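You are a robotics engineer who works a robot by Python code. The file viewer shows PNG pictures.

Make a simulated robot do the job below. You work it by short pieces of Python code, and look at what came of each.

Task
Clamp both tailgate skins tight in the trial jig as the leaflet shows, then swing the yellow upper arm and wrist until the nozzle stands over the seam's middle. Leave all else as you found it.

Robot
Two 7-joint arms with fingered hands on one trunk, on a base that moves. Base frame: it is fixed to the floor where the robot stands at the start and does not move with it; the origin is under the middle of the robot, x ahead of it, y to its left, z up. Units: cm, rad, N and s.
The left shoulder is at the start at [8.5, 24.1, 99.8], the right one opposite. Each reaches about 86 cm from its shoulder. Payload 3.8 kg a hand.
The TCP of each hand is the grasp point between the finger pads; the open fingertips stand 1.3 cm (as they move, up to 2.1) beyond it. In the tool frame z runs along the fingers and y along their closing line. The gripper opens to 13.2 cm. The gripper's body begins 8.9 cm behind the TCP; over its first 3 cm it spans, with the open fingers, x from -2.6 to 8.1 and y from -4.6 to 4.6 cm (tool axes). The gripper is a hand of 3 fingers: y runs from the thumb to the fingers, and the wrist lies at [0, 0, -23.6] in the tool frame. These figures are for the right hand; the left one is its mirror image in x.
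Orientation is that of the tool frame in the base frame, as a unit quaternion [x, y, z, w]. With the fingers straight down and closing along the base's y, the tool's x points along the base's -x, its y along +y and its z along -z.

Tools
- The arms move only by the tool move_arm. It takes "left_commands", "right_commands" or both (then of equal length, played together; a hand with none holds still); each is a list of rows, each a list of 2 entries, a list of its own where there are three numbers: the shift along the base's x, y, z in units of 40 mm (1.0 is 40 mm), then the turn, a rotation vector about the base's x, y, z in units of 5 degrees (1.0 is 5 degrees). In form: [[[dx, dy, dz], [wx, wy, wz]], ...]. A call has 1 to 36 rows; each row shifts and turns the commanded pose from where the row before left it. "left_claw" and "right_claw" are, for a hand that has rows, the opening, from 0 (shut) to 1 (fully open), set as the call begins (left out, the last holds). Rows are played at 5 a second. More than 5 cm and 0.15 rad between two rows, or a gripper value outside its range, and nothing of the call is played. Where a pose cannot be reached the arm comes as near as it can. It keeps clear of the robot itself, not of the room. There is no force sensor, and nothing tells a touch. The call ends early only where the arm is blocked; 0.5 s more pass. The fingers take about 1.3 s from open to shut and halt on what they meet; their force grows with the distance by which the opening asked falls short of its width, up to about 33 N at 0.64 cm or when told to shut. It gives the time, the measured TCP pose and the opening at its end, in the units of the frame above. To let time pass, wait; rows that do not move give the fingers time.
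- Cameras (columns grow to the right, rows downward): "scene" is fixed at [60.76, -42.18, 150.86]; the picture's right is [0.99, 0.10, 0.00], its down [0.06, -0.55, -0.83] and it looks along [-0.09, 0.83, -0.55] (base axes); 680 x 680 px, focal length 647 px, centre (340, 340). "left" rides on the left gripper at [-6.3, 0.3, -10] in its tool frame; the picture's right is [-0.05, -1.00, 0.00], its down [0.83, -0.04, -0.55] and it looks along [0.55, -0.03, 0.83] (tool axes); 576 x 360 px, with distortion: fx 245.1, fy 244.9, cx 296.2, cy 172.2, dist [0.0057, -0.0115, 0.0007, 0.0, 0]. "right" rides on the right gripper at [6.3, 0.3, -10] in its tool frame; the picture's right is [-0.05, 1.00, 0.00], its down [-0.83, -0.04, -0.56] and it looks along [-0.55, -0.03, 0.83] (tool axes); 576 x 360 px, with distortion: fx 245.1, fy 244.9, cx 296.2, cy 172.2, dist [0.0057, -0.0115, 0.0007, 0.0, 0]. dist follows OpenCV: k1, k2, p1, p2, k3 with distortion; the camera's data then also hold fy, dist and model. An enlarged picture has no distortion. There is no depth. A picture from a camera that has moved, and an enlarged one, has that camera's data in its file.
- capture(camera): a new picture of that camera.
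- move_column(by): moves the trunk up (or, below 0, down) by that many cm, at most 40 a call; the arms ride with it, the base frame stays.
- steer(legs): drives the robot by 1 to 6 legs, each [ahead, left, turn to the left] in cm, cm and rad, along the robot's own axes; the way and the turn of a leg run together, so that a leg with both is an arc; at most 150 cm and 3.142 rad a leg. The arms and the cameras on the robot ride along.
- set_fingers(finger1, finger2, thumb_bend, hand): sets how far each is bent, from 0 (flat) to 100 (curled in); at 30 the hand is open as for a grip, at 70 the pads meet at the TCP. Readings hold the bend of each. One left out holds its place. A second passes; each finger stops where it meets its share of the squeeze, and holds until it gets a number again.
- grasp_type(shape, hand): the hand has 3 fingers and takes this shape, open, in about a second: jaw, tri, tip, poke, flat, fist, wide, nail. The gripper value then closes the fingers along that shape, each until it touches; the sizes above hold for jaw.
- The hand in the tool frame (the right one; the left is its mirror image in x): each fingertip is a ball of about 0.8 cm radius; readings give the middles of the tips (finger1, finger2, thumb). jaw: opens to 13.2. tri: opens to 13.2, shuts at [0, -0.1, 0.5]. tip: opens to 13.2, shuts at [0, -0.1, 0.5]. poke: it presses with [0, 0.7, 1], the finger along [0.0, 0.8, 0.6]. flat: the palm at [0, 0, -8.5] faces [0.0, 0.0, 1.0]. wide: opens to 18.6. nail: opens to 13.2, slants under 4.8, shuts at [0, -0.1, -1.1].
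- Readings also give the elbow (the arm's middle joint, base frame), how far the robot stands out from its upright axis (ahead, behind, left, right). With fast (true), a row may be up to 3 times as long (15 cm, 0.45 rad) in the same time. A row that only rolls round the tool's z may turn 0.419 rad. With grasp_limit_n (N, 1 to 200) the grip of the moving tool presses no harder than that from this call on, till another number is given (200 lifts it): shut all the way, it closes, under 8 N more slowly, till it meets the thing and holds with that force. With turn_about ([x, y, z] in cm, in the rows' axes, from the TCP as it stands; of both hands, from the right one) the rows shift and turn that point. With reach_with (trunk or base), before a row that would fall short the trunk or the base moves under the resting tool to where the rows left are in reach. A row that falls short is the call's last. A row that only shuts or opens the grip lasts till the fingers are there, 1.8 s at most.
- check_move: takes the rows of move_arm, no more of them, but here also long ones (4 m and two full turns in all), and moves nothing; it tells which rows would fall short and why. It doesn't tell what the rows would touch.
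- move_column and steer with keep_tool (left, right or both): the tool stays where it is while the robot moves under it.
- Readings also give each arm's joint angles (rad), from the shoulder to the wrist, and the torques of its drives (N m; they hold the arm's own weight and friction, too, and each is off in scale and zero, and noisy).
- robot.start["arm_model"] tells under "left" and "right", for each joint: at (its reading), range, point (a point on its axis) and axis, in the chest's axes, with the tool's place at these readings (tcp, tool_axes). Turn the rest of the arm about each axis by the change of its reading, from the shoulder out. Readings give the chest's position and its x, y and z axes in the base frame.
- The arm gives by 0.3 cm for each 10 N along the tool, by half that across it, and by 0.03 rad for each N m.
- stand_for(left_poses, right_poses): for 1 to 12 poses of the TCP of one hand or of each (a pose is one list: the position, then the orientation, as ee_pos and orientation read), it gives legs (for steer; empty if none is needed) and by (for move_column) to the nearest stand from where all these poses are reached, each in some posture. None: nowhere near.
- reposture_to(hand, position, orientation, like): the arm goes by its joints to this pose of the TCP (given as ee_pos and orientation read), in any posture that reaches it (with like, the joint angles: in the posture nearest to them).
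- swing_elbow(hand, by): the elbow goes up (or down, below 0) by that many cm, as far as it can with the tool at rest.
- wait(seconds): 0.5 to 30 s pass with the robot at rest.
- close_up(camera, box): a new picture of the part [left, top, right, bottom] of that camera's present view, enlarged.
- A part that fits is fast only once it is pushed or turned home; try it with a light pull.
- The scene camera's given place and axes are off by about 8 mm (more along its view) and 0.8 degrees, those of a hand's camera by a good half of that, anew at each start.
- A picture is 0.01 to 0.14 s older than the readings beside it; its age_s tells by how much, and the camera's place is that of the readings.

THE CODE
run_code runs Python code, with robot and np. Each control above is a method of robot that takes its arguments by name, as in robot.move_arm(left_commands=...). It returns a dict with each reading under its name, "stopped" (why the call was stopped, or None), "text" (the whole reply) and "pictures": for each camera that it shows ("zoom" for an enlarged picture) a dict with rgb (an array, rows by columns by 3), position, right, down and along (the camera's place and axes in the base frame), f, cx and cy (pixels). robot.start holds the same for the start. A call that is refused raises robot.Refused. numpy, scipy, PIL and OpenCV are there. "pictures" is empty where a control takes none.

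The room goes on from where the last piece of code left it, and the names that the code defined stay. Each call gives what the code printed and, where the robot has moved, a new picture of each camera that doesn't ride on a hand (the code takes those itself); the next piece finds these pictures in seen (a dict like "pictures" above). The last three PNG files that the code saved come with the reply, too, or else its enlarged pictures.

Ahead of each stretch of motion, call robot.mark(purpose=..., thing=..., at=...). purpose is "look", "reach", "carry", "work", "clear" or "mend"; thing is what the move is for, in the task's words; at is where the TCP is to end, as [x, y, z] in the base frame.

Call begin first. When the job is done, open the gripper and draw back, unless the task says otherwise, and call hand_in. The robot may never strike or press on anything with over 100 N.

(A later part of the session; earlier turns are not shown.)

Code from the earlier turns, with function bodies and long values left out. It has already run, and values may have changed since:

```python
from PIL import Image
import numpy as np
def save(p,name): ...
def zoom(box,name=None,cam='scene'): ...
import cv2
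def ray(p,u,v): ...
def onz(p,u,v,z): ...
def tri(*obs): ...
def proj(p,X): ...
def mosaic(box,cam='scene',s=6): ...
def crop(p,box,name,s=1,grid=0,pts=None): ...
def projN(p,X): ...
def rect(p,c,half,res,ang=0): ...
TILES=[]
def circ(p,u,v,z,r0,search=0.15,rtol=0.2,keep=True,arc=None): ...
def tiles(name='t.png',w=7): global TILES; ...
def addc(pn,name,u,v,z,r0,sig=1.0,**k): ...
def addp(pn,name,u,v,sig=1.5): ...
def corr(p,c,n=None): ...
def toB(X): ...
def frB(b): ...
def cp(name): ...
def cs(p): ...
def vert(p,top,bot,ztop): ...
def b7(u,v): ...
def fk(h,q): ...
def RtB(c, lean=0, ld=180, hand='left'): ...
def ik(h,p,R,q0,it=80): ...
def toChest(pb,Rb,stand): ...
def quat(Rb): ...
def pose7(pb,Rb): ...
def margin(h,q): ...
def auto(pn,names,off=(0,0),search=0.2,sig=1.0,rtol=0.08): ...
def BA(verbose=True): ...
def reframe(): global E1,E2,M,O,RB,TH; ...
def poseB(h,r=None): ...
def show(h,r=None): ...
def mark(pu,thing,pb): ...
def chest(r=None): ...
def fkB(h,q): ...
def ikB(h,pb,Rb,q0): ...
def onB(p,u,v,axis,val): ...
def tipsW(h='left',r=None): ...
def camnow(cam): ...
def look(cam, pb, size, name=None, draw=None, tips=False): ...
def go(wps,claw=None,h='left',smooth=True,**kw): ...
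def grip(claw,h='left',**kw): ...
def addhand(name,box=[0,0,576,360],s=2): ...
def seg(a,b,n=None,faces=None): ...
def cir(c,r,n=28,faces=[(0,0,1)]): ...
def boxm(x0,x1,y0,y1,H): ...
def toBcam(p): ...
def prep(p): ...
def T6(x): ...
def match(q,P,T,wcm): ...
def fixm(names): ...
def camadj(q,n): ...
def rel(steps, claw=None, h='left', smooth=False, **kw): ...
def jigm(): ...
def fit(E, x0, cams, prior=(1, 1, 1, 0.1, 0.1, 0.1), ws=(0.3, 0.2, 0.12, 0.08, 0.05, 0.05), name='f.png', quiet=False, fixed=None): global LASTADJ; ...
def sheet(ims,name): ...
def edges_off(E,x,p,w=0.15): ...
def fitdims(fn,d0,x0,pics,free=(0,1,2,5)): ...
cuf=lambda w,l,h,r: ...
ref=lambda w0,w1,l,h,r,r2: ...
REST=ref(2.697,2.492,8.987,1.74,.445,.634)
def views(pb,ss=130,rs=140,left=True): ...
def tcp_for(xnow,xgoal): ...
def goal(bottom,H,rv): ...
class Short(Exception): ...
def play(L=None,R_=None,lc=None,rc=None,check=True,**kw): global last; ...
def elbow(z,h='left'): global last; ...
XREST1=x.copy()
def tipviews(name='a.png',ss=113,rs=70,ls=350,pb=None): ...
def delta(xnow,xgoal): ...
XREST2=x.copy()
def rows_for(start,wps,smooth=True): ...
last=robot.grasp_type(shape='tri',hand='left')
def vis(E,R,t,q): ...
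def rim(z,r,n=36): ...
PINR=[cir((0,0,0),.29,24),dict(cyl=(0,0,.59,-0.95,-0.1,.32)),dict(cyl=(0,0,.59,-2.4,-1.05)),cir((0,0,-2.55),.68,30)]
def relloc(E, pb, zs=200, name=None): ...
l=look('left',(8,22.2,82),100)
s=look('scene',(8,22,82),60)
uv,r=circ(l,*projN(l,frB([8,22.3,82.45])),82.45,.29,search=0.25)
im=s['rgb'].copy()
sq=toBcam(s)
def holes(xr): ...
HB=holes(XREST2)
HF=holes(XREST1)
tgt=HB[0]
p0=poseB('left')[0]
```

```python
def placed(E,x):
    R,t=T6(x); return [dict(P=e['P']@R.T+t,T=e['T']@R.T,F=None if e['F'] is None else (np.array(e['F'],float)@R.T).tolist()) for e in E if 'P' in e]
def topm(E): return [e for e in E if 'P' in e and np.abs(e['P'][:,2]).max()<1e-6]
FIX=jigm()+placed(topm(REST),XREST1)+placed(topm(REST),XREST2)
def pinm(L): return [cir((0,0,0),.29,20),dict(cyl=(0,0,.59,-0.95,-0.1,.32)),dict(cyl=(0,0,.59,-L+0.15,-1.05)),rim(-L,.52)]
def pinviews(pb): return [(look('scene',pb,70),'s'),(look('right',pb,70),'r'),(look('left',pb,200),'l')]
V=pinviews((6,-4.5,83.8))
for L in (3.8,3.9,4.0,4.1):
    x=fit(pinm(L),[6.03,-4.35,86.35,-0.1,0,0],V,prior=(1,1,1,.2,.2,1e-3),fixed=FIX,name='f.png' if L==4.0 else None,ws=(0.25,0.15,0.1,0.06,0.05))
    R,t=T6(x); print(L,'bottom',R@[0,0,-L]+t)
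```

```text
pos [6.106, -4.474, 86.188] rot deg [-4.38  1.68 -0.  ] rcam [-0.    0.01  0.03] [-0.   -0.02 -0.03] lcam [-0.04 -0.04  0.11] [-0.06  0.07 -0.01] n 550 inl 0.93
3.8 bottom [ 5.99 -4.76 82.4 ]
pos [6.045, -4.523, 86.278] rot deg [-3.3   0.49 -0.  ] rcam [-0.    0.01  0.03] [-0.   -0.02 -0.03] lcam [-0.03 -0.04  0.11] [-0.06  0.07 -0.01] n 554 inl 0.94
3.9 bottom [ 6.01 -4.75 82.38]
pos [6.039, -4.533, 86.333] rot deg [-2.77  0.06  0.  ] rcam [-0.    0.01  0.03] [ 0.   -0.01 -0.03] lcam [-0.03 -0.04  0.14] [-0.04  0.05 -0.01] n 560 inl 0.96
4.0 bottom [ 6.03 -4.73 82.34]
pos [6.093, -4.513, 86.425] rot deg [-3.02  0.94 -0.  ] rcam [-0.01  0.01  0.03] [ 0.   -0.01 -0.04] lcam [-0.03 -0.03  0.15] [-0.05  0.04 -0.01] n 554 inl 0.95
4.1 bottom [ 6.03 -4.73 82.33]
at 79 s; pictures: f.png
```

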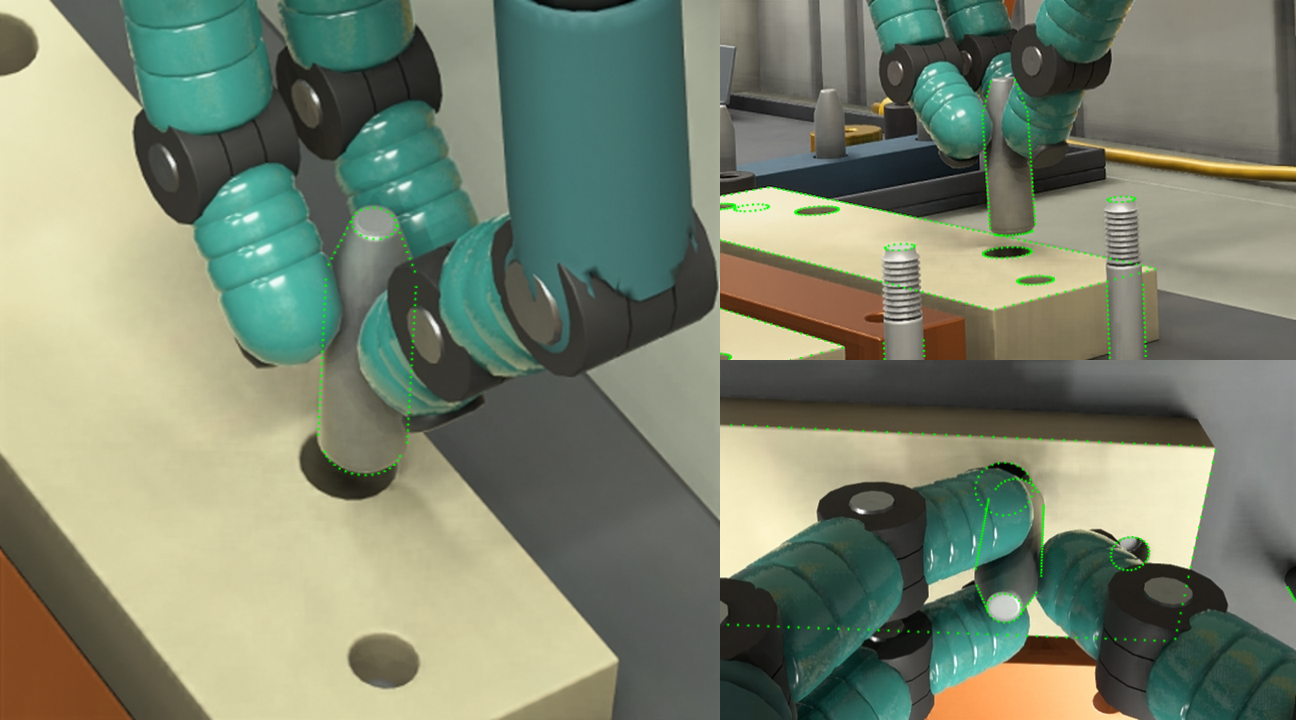

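```python
LP=3.92; PIN=pinm(LP)
def pinfit(x0,name='f.png',ws=(0.25,0.15,0.1,0.06,0.05)):
    x=fit(PIN,x0,pinviews(np.array(x0[:3])-[0,0,2.3]),prior=(1,1,1,.2,.2,1e-3),fixed=FIX,name=name,ws=ws)
    R,t=T6(x); b=R@[0,0,-LP]+t; print('  bottom',b); return x,b
x,b=pinfit([6.05,-4.52,86.3,-0.058,0.008,0],None)
xg=np.r_[tgt[0],tgt[1],82.05+LP,0,0,0]
d,w=delta(x,xg); print(d,w)
mark('work','first locating pin',poseB('left')[0]+d-[0,0,1.5])
rel([(d,w,0.25,0.03)])
x,b=pinfit(xg)
```

```text
pos [6.041, -4.517, 86.28] rot deg [-3.32  0.24 -0.  ] rcam [0.   0.   0.03] [-0.   -0.02 -0.02] lcam [-0.03 -0.04  0.11] [-0.06  0.07 -0.  ] n 554 inl 0.94
  bottom [ 6.02 -4.74 82.37]
[-0.01  0.09 -0.34] [ 3.32 -0.24  0.  ]
left t 80.3 B [ 6.03 -4.9  85.29] c -0.38 z [0.67 3.27] open 0.22 q [ 1.64  0.83 -1.12  1.67 -1.71  1.68 -0.02] elb [  2.39  23.66 107.59] 
pos [5.952, -4.376, 85.876] rot deg [-0.08 -0.41 -0.  ] rcam [0.   0.   0.02] [ 0.   -0.02 -0.02] lcam [-0.03  0.06 -0.01] [ 0.03  0.02 -0.01] n 580 inl 0.93
  bottom [ 5.98 -4.38 81.96]
at 80 s; pictures: scene, f.png
```

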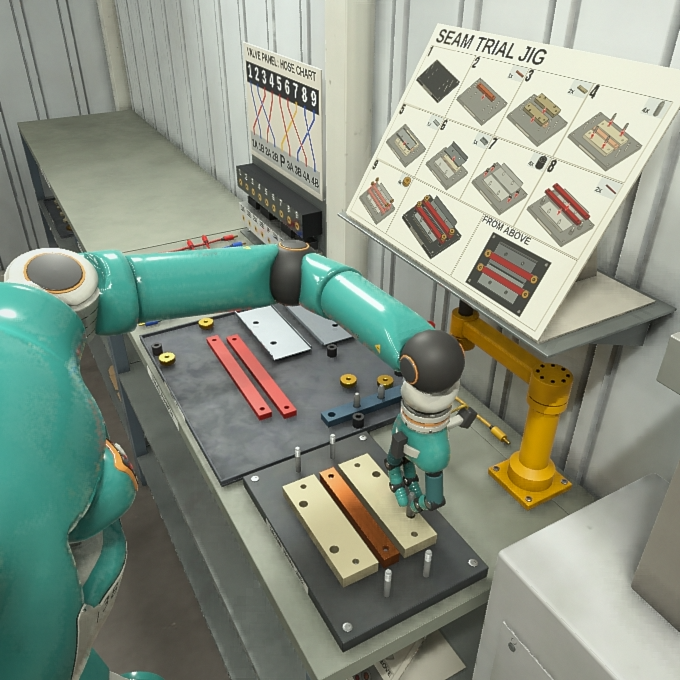

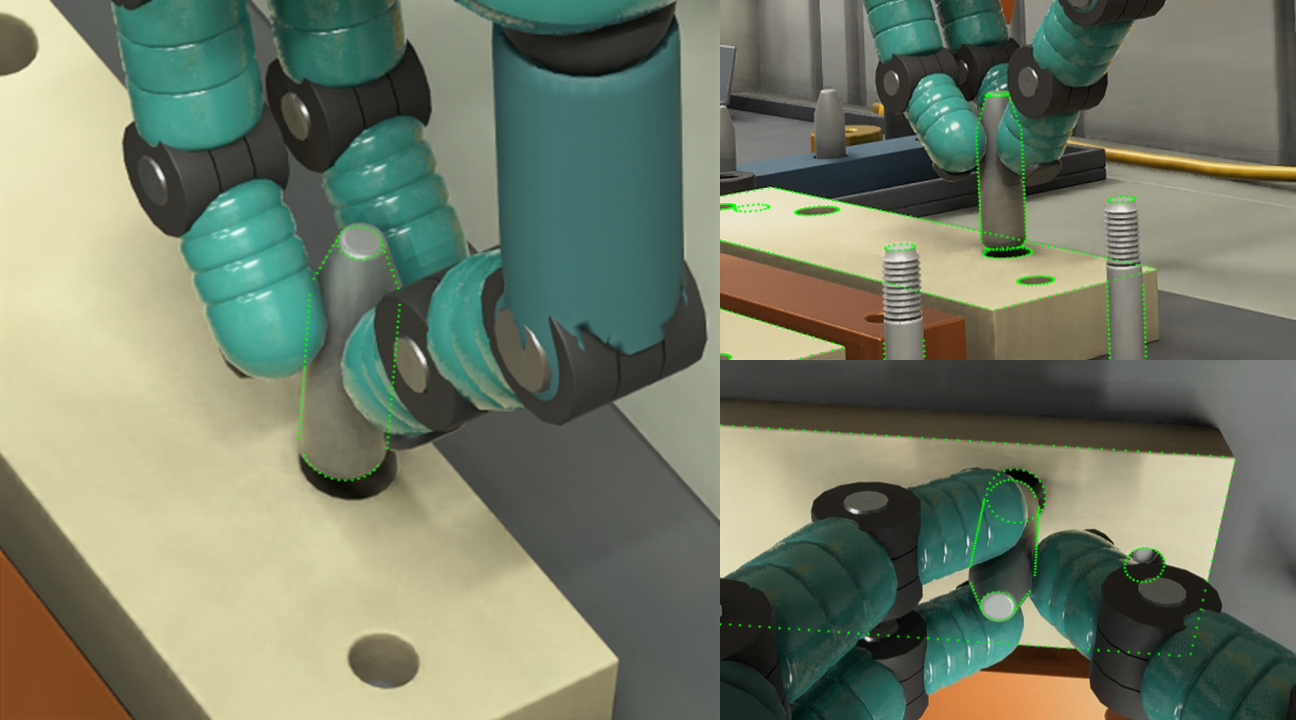

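```python
rel([((tgt[0]-b[0],tgt[1]-b[1],-0.03),None,0.3),((0,0,-1.55),None,0.32)])
x,b=pinfit([tgt[0],tgt[1],80.38+LP,0,0,0])
```

```text
left t 81.7 B [ 6.11 -5.   83.73] c -0.38 z [0.63 3.16] open 0.22 q [ 1.62  0.82 -1.13  1.66 -1.74  1.66 -0.03] elb [  2.39  23.49 106.74] 
pos [5.96, -4.544, 84.426] rot deg [ 2.08 -0.11 -0.  ] rcam [-0.01 -0.01  0.04] [-0.01 -0.02 -0.02] lcam [-0.07 -0.01  0.04] [-0.01  0.04  0.  ] n 530 inl 0.91
  bottom [ 5.97 -4.4  80.51]
at 82 s; pictures: scene, f.png
```

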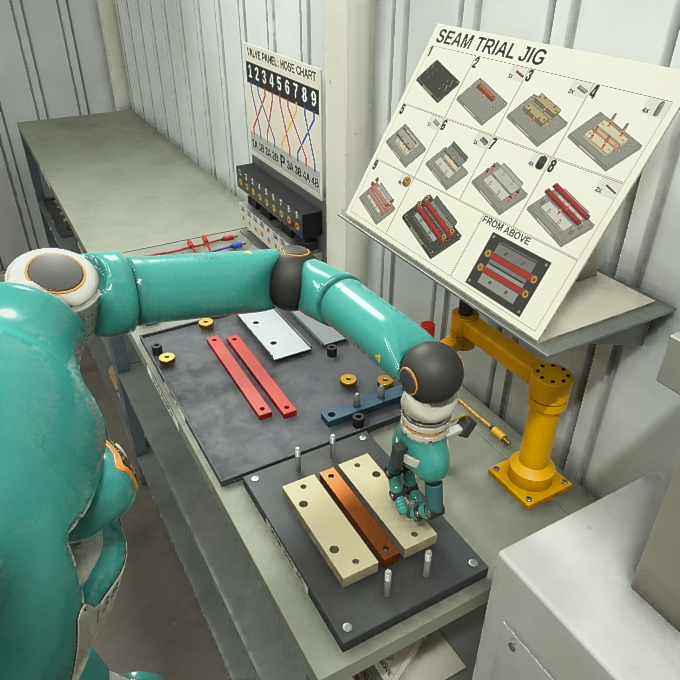

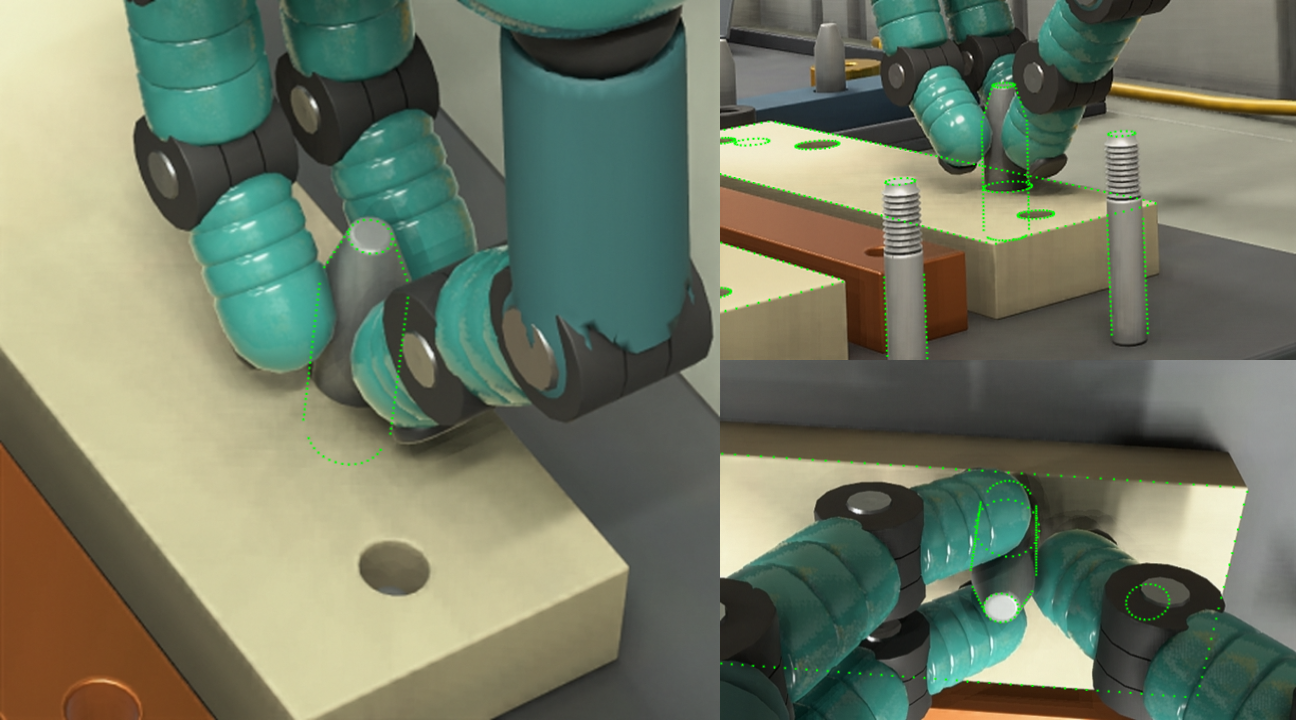

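```python
rel([((0.02,0.03,-0.25),None,0.3)])
grip(2.1/13.2)
x,b=pinfit([tgt[0],tgt[1],80.02+LP,0,0,0],ws=(0.35,0.25,0.15,0.1,0.06,0.05))
```

```text
left t 82.3 B [ 6.03 -5.   83.44] c -0.38 z [0.67 3.27] open 0.22 q [ 1.62  0.82 -1.13  1.65 -1.74  1.66 -0.03] elb [  2.13  23.41 106.82] 
left t 83.2 B [ 6.02 -5.01 83.43] c -0.38 z [0.63 3.16] open 2.03 q [ 1.62  0.82 -1.13  1.65 -1.74  1.66 -0.03] elb [  2.13  23.41 106.82] 
tips [[-1.16, 1.9, 0.54], [1.17, 1.91, 0.63], [0.02, -2.01, 0.38]] [63.0, 63.0, 64.0]
pos [6.032, -4.38, 83.986] rot deg [-0.98 -0.47 -0.  ] rcam [-0.03  0.    0.03] [-0.   -0.03 -0.04] lcam [ 0.04  0.04 -0.07] [ 0.03 -0.05  0.01] n 615 inl 0.95
  bottom [ 6.06 -4.45 80.07]
at 83 s; pictures: scene, f.png
```

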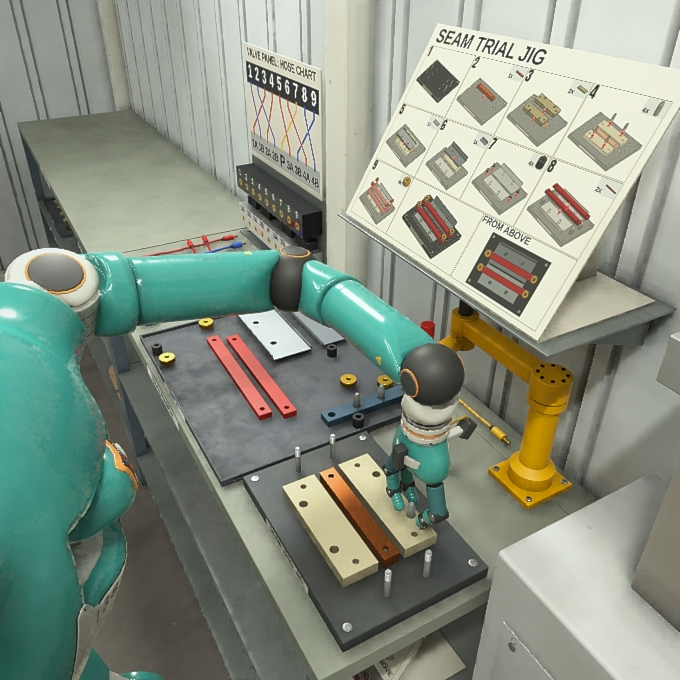

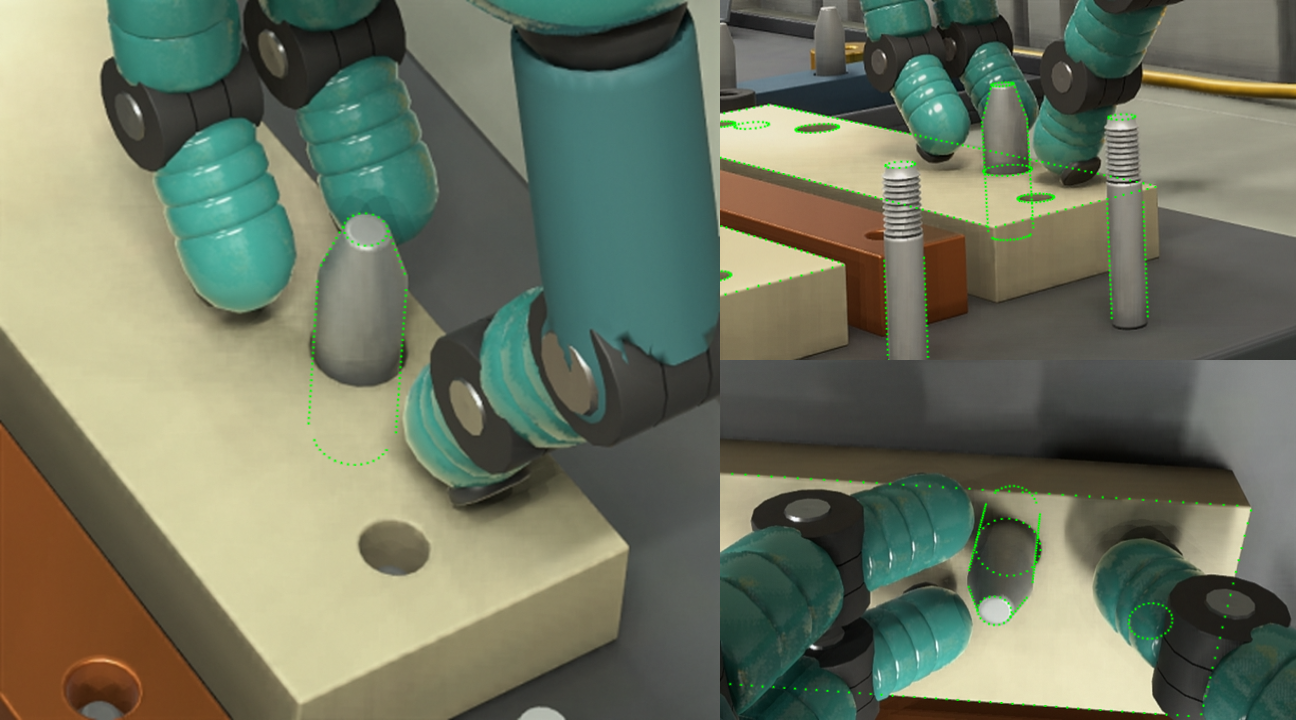

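```python
PINS_DONE=[x.copy()]
p0=poseB('left')[0]
mark('reach','second locating pin',(7.5,21.9,83))
go([(p0+[0,0.1,2.6],RtB(0),1.0),((4,2,87.2),None,2.5),((3.5,14,87.2),None,3),((6,21,86),None,2.5),((7.5,21.9,83),None,1.3)],claw=2.4/13.2)
elbow(100)
pw=fkB('left',last['left_joint angles'])[2]; print(pw)
wr=poseB('left')[0]-23.64*poseB('left')[1][:,2]
def ballview(name='a.png'):
    wr=poseB('left')[0]-23.64*poseB('left')[1][:,2]; ims=[]
    for cam,s in(('scene',200),('right',130)):
        p=look(cam,wr,s); q=toBcam(p); im=p['rgb'].copy(); u=projN(q,wr); rad=3.8*q['f']/((wr-q['position'])@q['along'])
        cv2.circle(im,(int(u[0]),int(u[1])),int(rad),(255,0,255),1,cv2.LINE_AA)
        ims.append(im[::-1,::-1] if cam=='right' else im)
    Image.fromarray(np.hstack([ims[0],cv2.resize(np.ascontiguousarray(ims[1]),(1088,680))])).save(name); print('wrist',wr)
ballview()
```

```text
left t 87.5 B [ 7.37 22.08 83.03] c -0.14 z [-0.18  0.18] open 2.29 q [ 1.2   1.63 -0.98  2.03 -1.57  1.34 -0.45] elb [ -7.77  46.76 113.99] 
left t 89.3 B [ 7.34 22.09 83.03] c 0.22 z [-0.04  0.25] open 2.29 q [ 0.69  1.25 -0.18  2.   -1.82  1.81 -0.51] elb [ -9.24  46.23 100.68] 
[[-34.62  18.26 110.41]
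 [-30.82  24.01 110.34]
 [-25.08  31.17 107.28]
 [ -9.32  46.11 100.47]
 [ -2.22  39.27 101.95]
 [  7.39  22.07 106.6 ]
 [  7.38  22.09 101.1 ]]
wrist [  7.36  21.98 106.67]
at 89 s; pictures: scene, a.png
```

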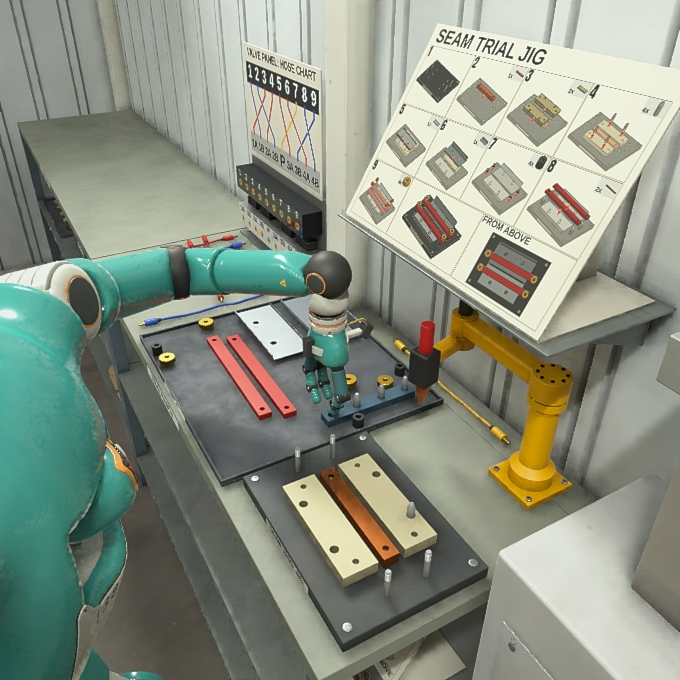

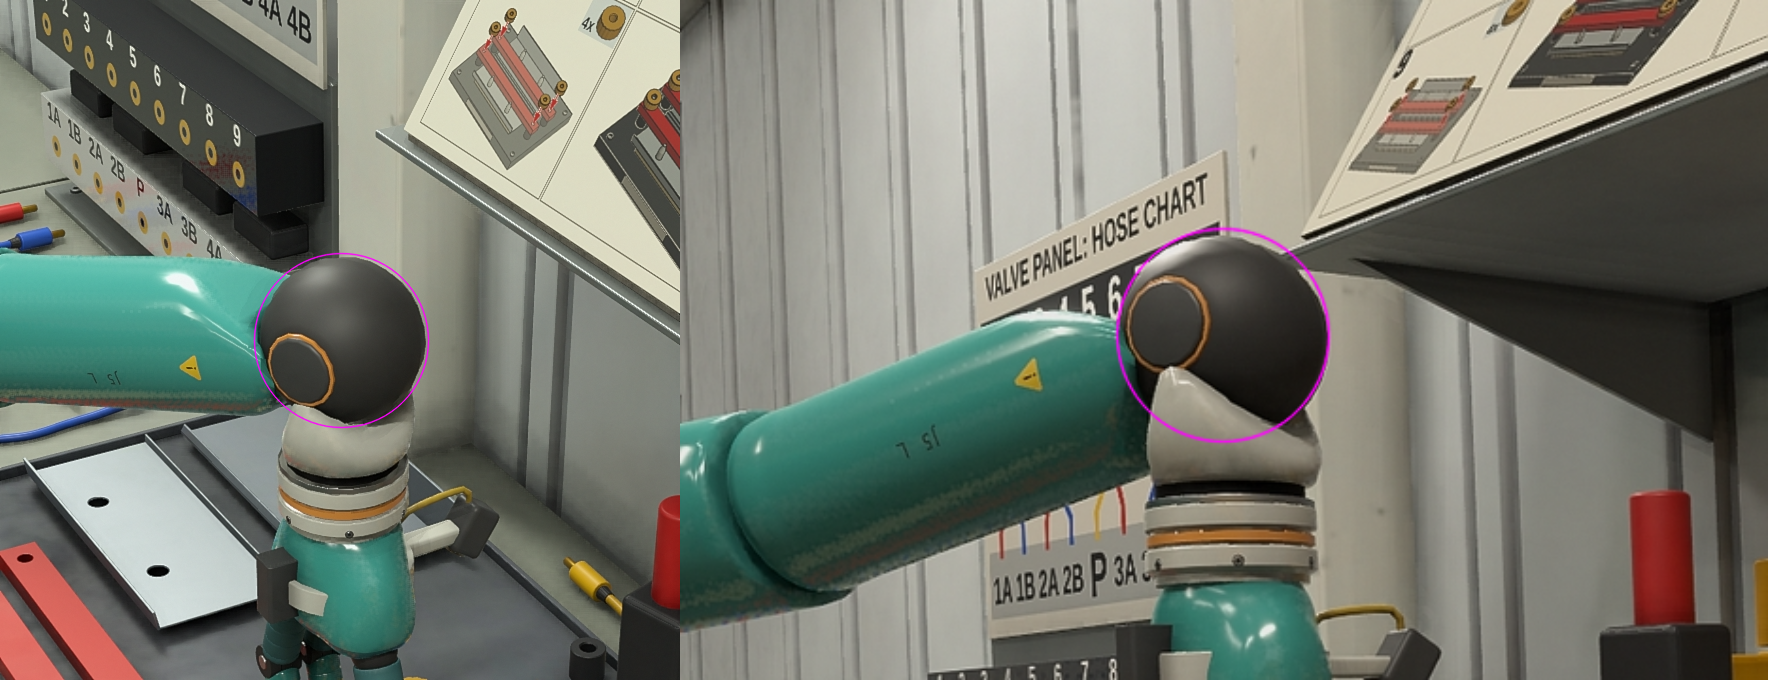

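```python
def pick_pin(e1,label,start_done=False):
    mark('reach',label,(e1,21.6,81.7))
    if not start_done: go([((e1,21.7,82.7),RtB(0),1.8)])
    seenp=relloc(PINR,(e1,22,82.45)); p,R=poseB('left')
    want=seenp+np.array([0,-0.42,0]); want[2]=81.72; d=want-p; print('seen',seenp,'d',d)
    assert np.abs(d[:2]).max()<0.6
    rel([((d[0],d[1],d[2]*0.4),None,0.5),((0,0,d[2]*0.6),None,0.4)])
    grip(0,grasp_limit_n=8)
    l=look('left',(e1,22.1,82),100)
    uv,r=circ(l,*projN(l,frB([e1,22.05,82.45])),82.45,.3,search=0.35,keep=False,rtol=0.1); print('tip now',toB(onz(l,*uv,82.45)),r)
    tipviews(rs=70,ls=200,ss=80,pb=(e1,22,81.5))
pick_pin(13,'second locating pin')
```

```text
left t 90.9 B [13.11 21.7  82.71] c 0.22 z [-0.04  0.25] open 2.29 q [ 0.89  1.26 -0.37  1.77 -1.81  1.73 -0.62] elb [ -6.4   43.94 102.23] 
seen [13.03 21.9  82.45] d [-0.07 -0.22 -0.99]
left t 92.0 B [13.09 21.25 81.68] c 0.22 z [-0.15  0.29] open 2.29 q [ 0.89  1.25 -0.39  1.77 -1.83  1.72 -0.62] elb [ -6.25  43.42 101.88] 
left t 93.3 B [13.08 21.28 81.66] c 0.22 z [-0.04  0.25] open 0.19 q [ 0.89  1.25 -0.39  1.77 -1.83  1.72 -0.62] elb [ -6.75  43.54 101.95] 
tips [[-1.14, 1.13, 0.43], [1.25, 0.63, 0.52], [-0.02, -0.75, 0.35]] [68.0, 71.0, 70.0]
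tip now [13.09 21.72 82.45] 0.29826832450775853
tipsB [array([14.22, 22.41, 81.23]), array([11.83, 21.91, 81.14]), array([13.11, 20.53, 81.31])]
at 93 s; pictures: scene, tt.png, a.png
```

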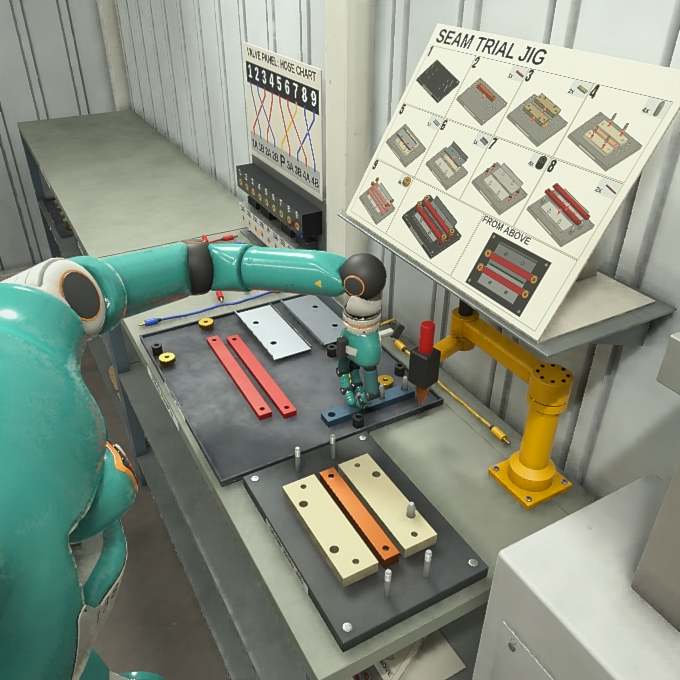

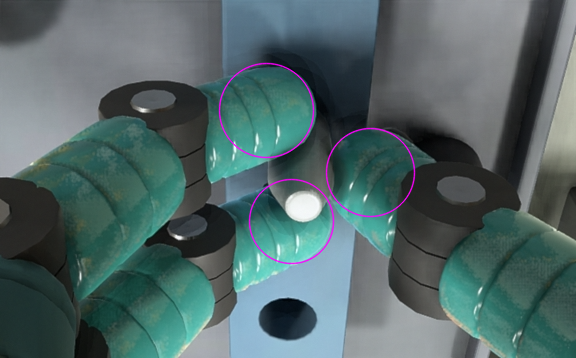

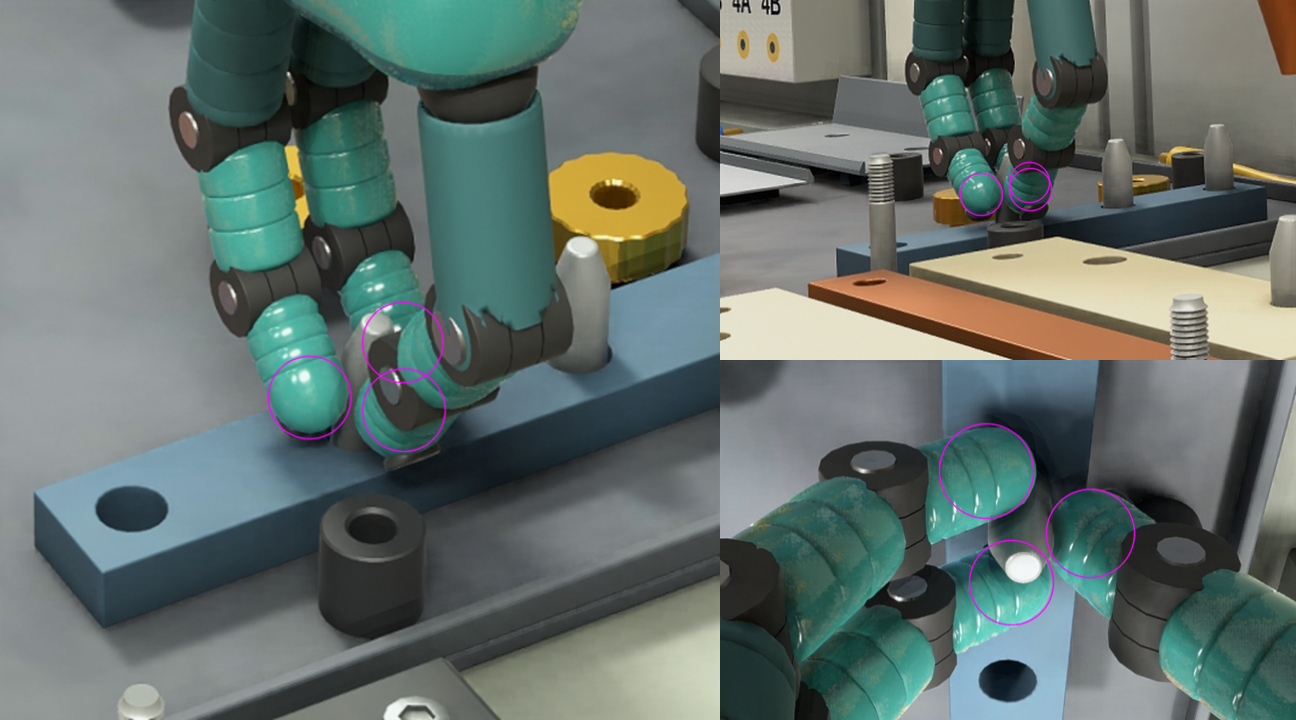

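```python
tgt=HB[1]
mark('carry','second locating pin',(tgt[0],tgt[1]-0.4,83.5))
rel([((0,0.13,0.15),None,0.3),((0,0,1.55),None,0.5)])
tipviews(rs=70,ls=200,ss=80,pb=(13,22,82.5)); print(last['left_fingertips'])
```

```text
left t 94.7 B [13.06 21.33 83.47] c 0.22 z [-0.04  0.25] open 0.18 q [ 0.91  1.27 -0.37  1.77 -1.8   1.75 -0.62] elb [ -6.59  43.6  102.96] 
tipsB [array([14.19, 22.47, 83.04]), array([11.8 , 21.68, 83.06]), array([13.04, 20.61, 83.12])]
[[-1.14, 1.13, 0.43], [1.26, 0.35, 0.41], [0.02, -0.72, 0.35]]
at 95 s; pictures: scene, tt.png, a.png
```

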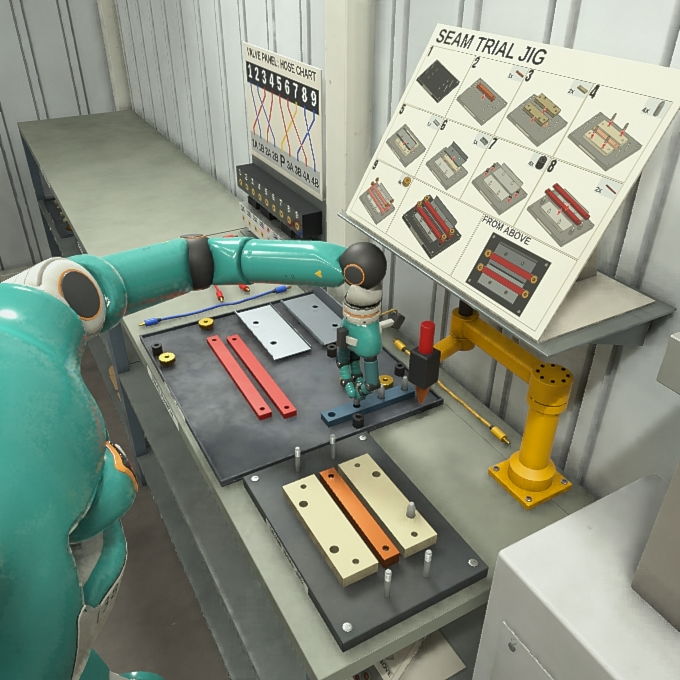

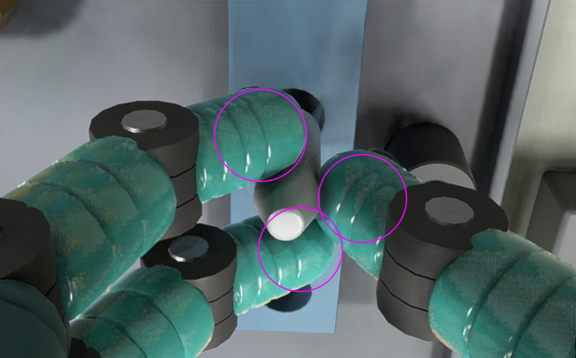

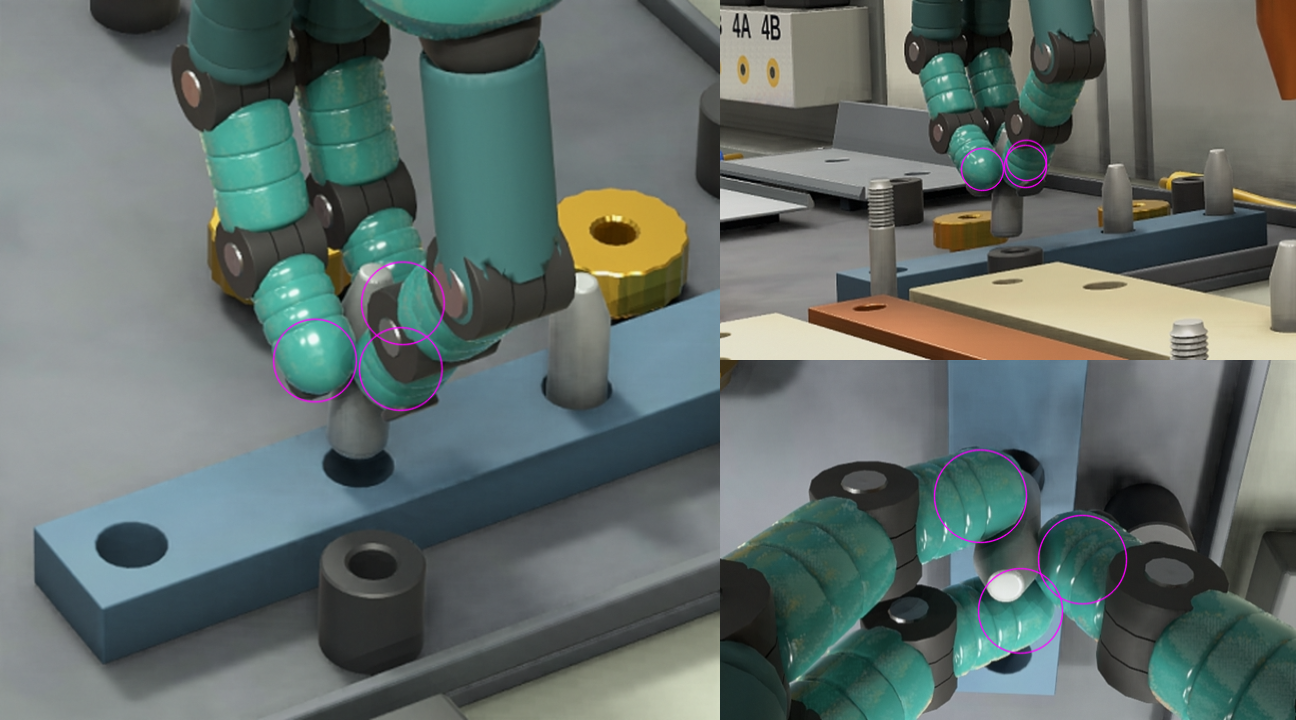

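```python
def carry_pin(tgt,via):
    p0=poseB('left')[0]
    go([((8,p0[1],p0[2]+0.05),None,2.2),((6,20.5,85.5),None,2.0),((4.5,17.5,88.5),None,2.5)]+via+[((tgt[0],tgt[1]-0.45,87.6),None,2.5),((tgt[0],tgt[1]-0.45,85.55),None,1.2)])
    p=poseB('left')[0]
    return pinfit([p[0],p[1]+0.5,p[2]+0.65,-0.03,0,0],ws=(0.4,0.3,0.2,0.12,0.06,0.05))
x,b=carry_pin(tgt,[((4.3,9,88.5),None,3)])
```

```text
left t 98.4 B [ 6.01  4.21 85.45] c 0.00 z [ 0.04 -0.25] open 0.18 q [ 1.37  1.06 -0.83  1.91 -1.74  1.74 -0.1 ] elb [  0.47  33.08 104.52] 
pos [6.229, 4.783, 86.348] rot deg [-1.45  4.6   0.  ] rcam [ 0.02 -0.02  0.05] [0.   0.   0.01] lcam [-0.06  0.07 -0.01] [0.05 0.06 0.01] n 555 inl 0.95
  bottom [ 5.91  4.68 82.44]
at 98 s; pictures: scene, f.png
```

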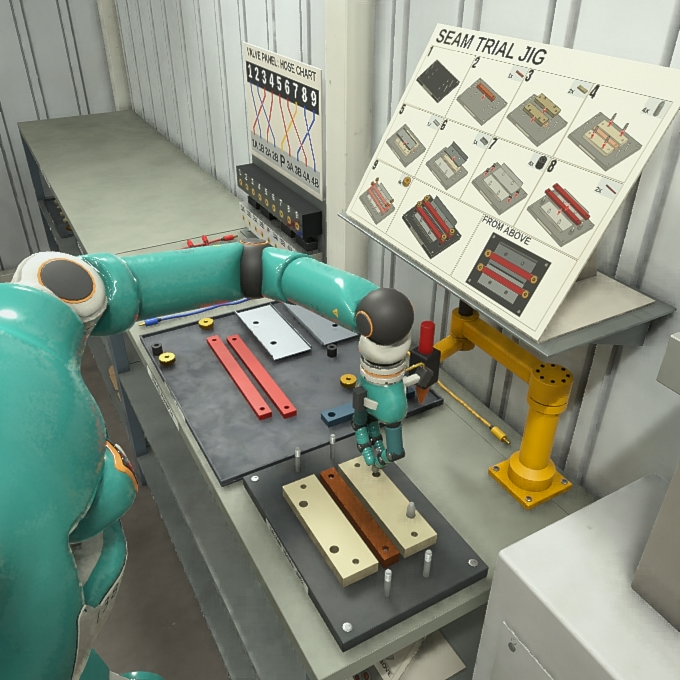

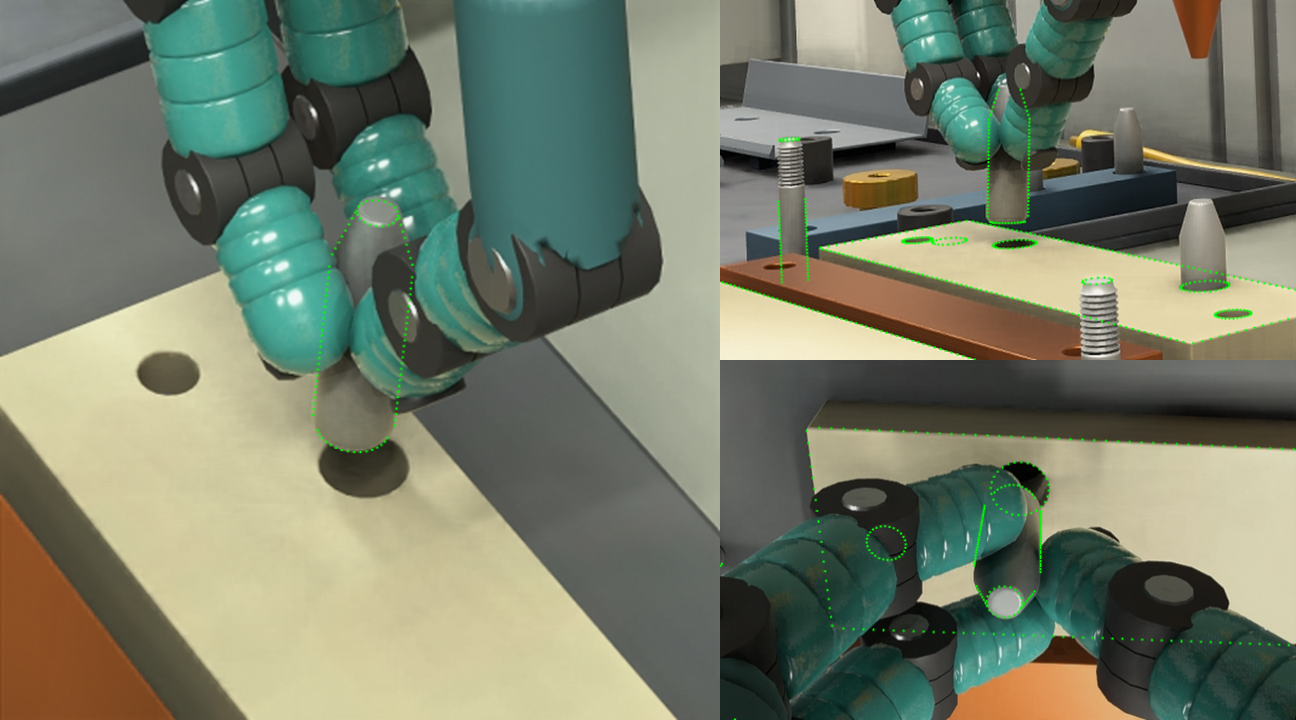

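```python
def insert_pin(x,tgt,label):
    xg=np.r_[tgt[0],tgt[1],82.05+LP,0,0,0]
    d,w=delta(x,xg); print(d,w)
    mark('work',label,poseB('left')[0]+d-[0,0,1.6])
    rel([(d,w,0.25,0.03)])
    x,b=pinfit(xg,None)
    e=np.array(tgt[:2])-b[:2]
    assert np.abs(e).max()<0.3 and np.abs(np.degrees(x[3:5])).max()<2.5,(e,x)
    rel([((e[0],e[1],-0.03),None,0.3),((0,0,80.42-b[2]),None,0.32)])
    return pinfit([tgt[0],tgt[1],80.42+LP,0,0,0])
x,b=insert_pin(x,tgt,'second locating pin')
```

```text
[-0.12 -0.22 -0.41] [ 1.45 -4.6  -0.  ]
left t 99.3 B [ 5.97  3.97 85.  ] c -0.02 z [4.75 1.41] open 0.18 q [ 1.38  1.04 -0.87  1.96 -1.83  1.75 -0.04] elb [  0.19  32.63 104.46] 
pos [6.144, 4.609, 85.912] rot deg [ 0.13 -0.17 -0.  ] rcam [ 0.01 -0.01  0.03] [ 0.02 -0.01 -0.02] lcam [-0.06  0.01 -0.04] [ 0.01  0.04 -0.01] n 556 inl 0.94
  bottom [ 6.15  4.62 81.99]
left t 101.0 B [ 5.72  3.94 83.57] c -0.02 z [4.75 1.41] open 0.18 q [ 1.35  1.03 -0.88  1.97 -1.85  1.73 -0.04] elb [  0.26  33.06 103.6 ] 
pos [6.024, 4.763, 84.127] rot deg [ 5.37 -4.59 -0.  ] rcam [-0.03 -0.03 -0.  ] [ 0.05 -0.05 -0.04] lcam [0.09 0.12 0.02] [ 0.03 -0.02 -0.08] n 600 inl 0.94
  bottom [ 6.34  5.13 80.24]
at 101 s; pictures: scene, f.png
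```

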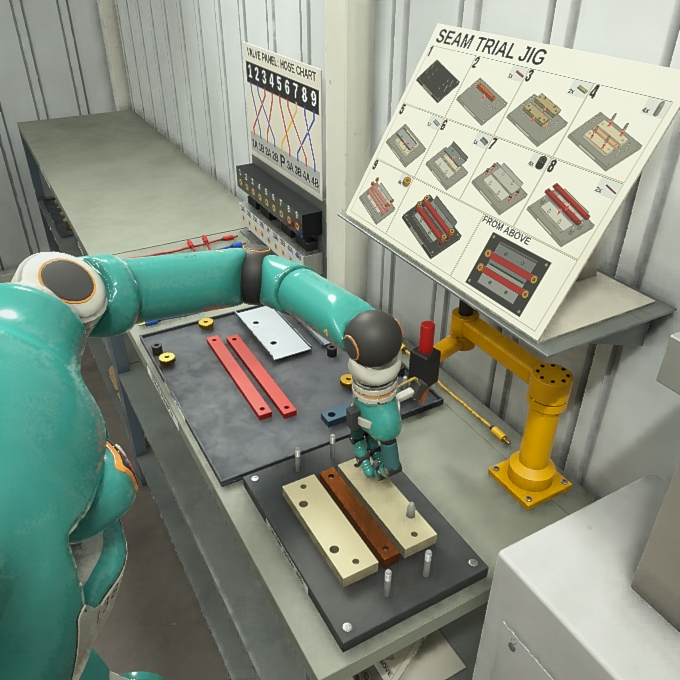

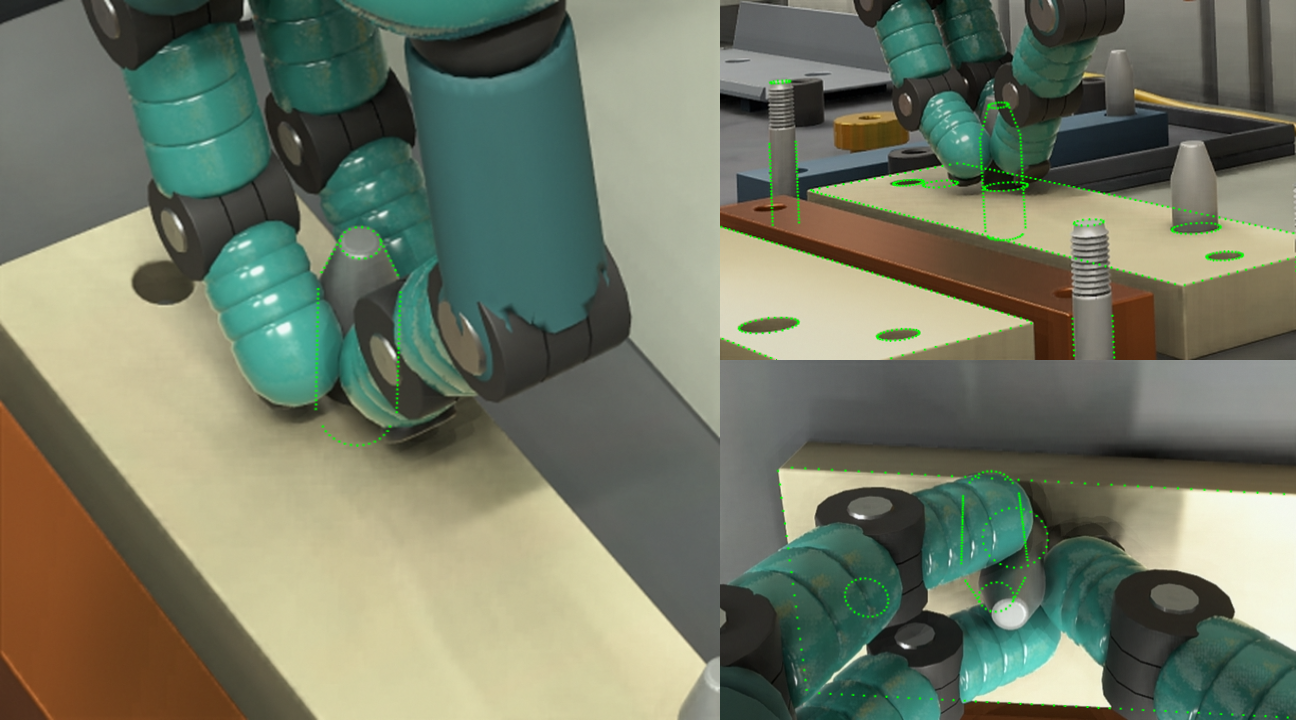

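```python
def tiptri(pb,r0=.3):
    o=[]
    for cam,s in(('scene',60),('left',120)):
        p=look(cam,pb,s); uv,r=circ(p,*projN(p,frB(pb)),pb[2],r0,search=0.4,keep=False,rtol=0.1); o.append((p,*uv))
    X,e=tri(*o); print('tip',toB(X),e); return toB(X)
t=tiptri((tgt[0],tgt[1],84.4))
assert np.linalg.norm(t[:2]-tgt[:2])<0.35 and t[2]<84.8
grip(2.3/13.2)
x,b=pinfit([tgt[0],tgt[1],80.02+LP,0,0,0],ws=(0.35,0.25,0.15,0.1,0.06,0.05))
```

```text
tip [ 5.82  4.41 84.5 ] [0.03, 0.03]
left t 102.2 B [ 5.69  3.97 83.58] c -0.02 z [4.64 1.44] open 2.49 q [ 1.35  1.03 -0.88  1.97 -1.85  1.73 -0.04] elb [  0.26  33.06 103.6 ] 
tips [[-1.12, 1.99, 0.54], [1.17, 2.0, 0.57], [-0.02, -2.05, 0.42]] [63.0, 63.0, 63.0]
pos [6.02, 4.613, 83.909] rot deg [-0.52  0.47  0.  ] rcam [-0.04 -0.02 -0.  ] [ 0.05 -0.04 -0.05] lcam [0.08 0.13 0.01] [ 0.04 -0.02 -0.08] n 728 inl 0.92
  bottom [ 5.99  4.58 79.99]
at 102 s; pictures: scene, f.png
```

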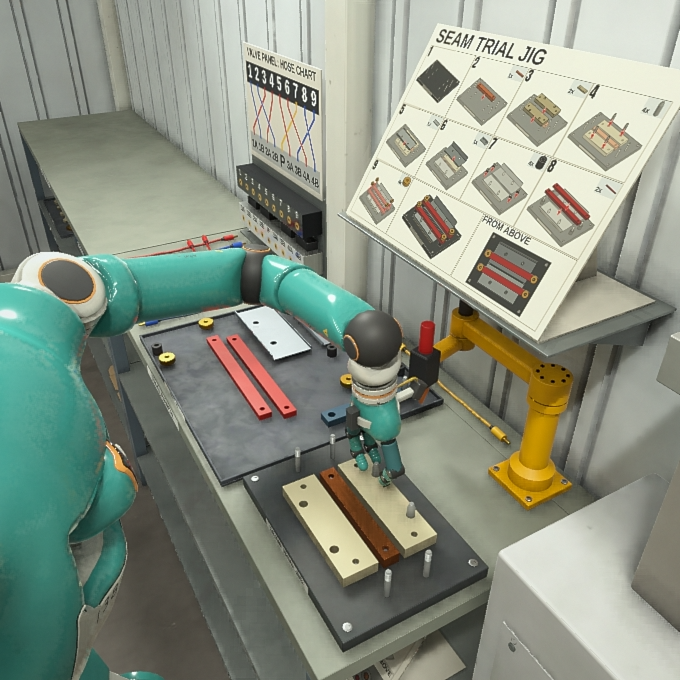

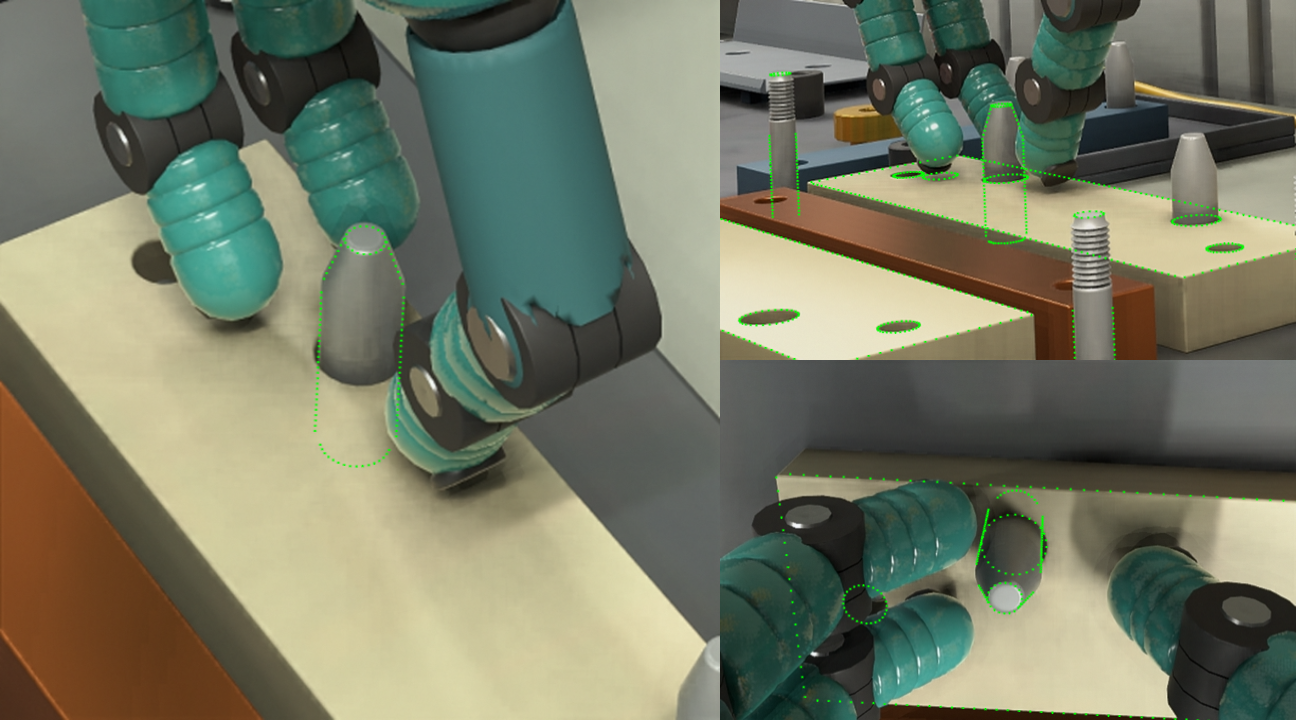

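```python
PINS_DONE.append(x.copy())
p0=poseB('left')[0]
mark('reach','third locating pin',(18,21.6,81.7))
go([(p0+[0.1,0.15,2.6],RtB(0),1.0),((4.2,9,87.2),None,2.5),((4,15,87.2),None,3),((6,21,85.6),None,2.3),((8.5,21.65,82.9),None,1.4)])
if last['left_elbow'][2]>102: elbow(99.5)
go([((18,21.6,82.6),RtB(0),2.0)])
ballview('b.png')
seenp=relloc(PINR,(18,22,82.45),name='f.png'); p,R=poseB('left'); print(seenp-p)
```

```text
left t 105.9 B [ 8.49 21.83 82.87] c -0.25 z [0.14 0.08] open 2.44 q [ 0.98  1.52 -0.67  1.97 -1.63  1.47 -0.48] elb [ -7.77  46.85 109.77] 
left t 107.3 B [ 8.53 21.82 82.83] c -0.11 z [-0.03 -0.11] open 2.44 q [ 0.72  1.2  -0.17  1.95 -1.86  1.84 -0.55] elb [-8.92 45.22 99.21] 
left t 109.1 B [18.22 21.4  82.54] c -0.25 z [-0.11  0.03] open 2.44 q [ 1.02  1.18 -0.43  1.53 -1.87  1.75 -0.77] elb [ -4.11  40.59 102.02] 
wrist [ 18.27  21.39 106.18]
[-0.15  0.63 -0.09]
at 109 s; pictures: scene, b.png, f.png
```

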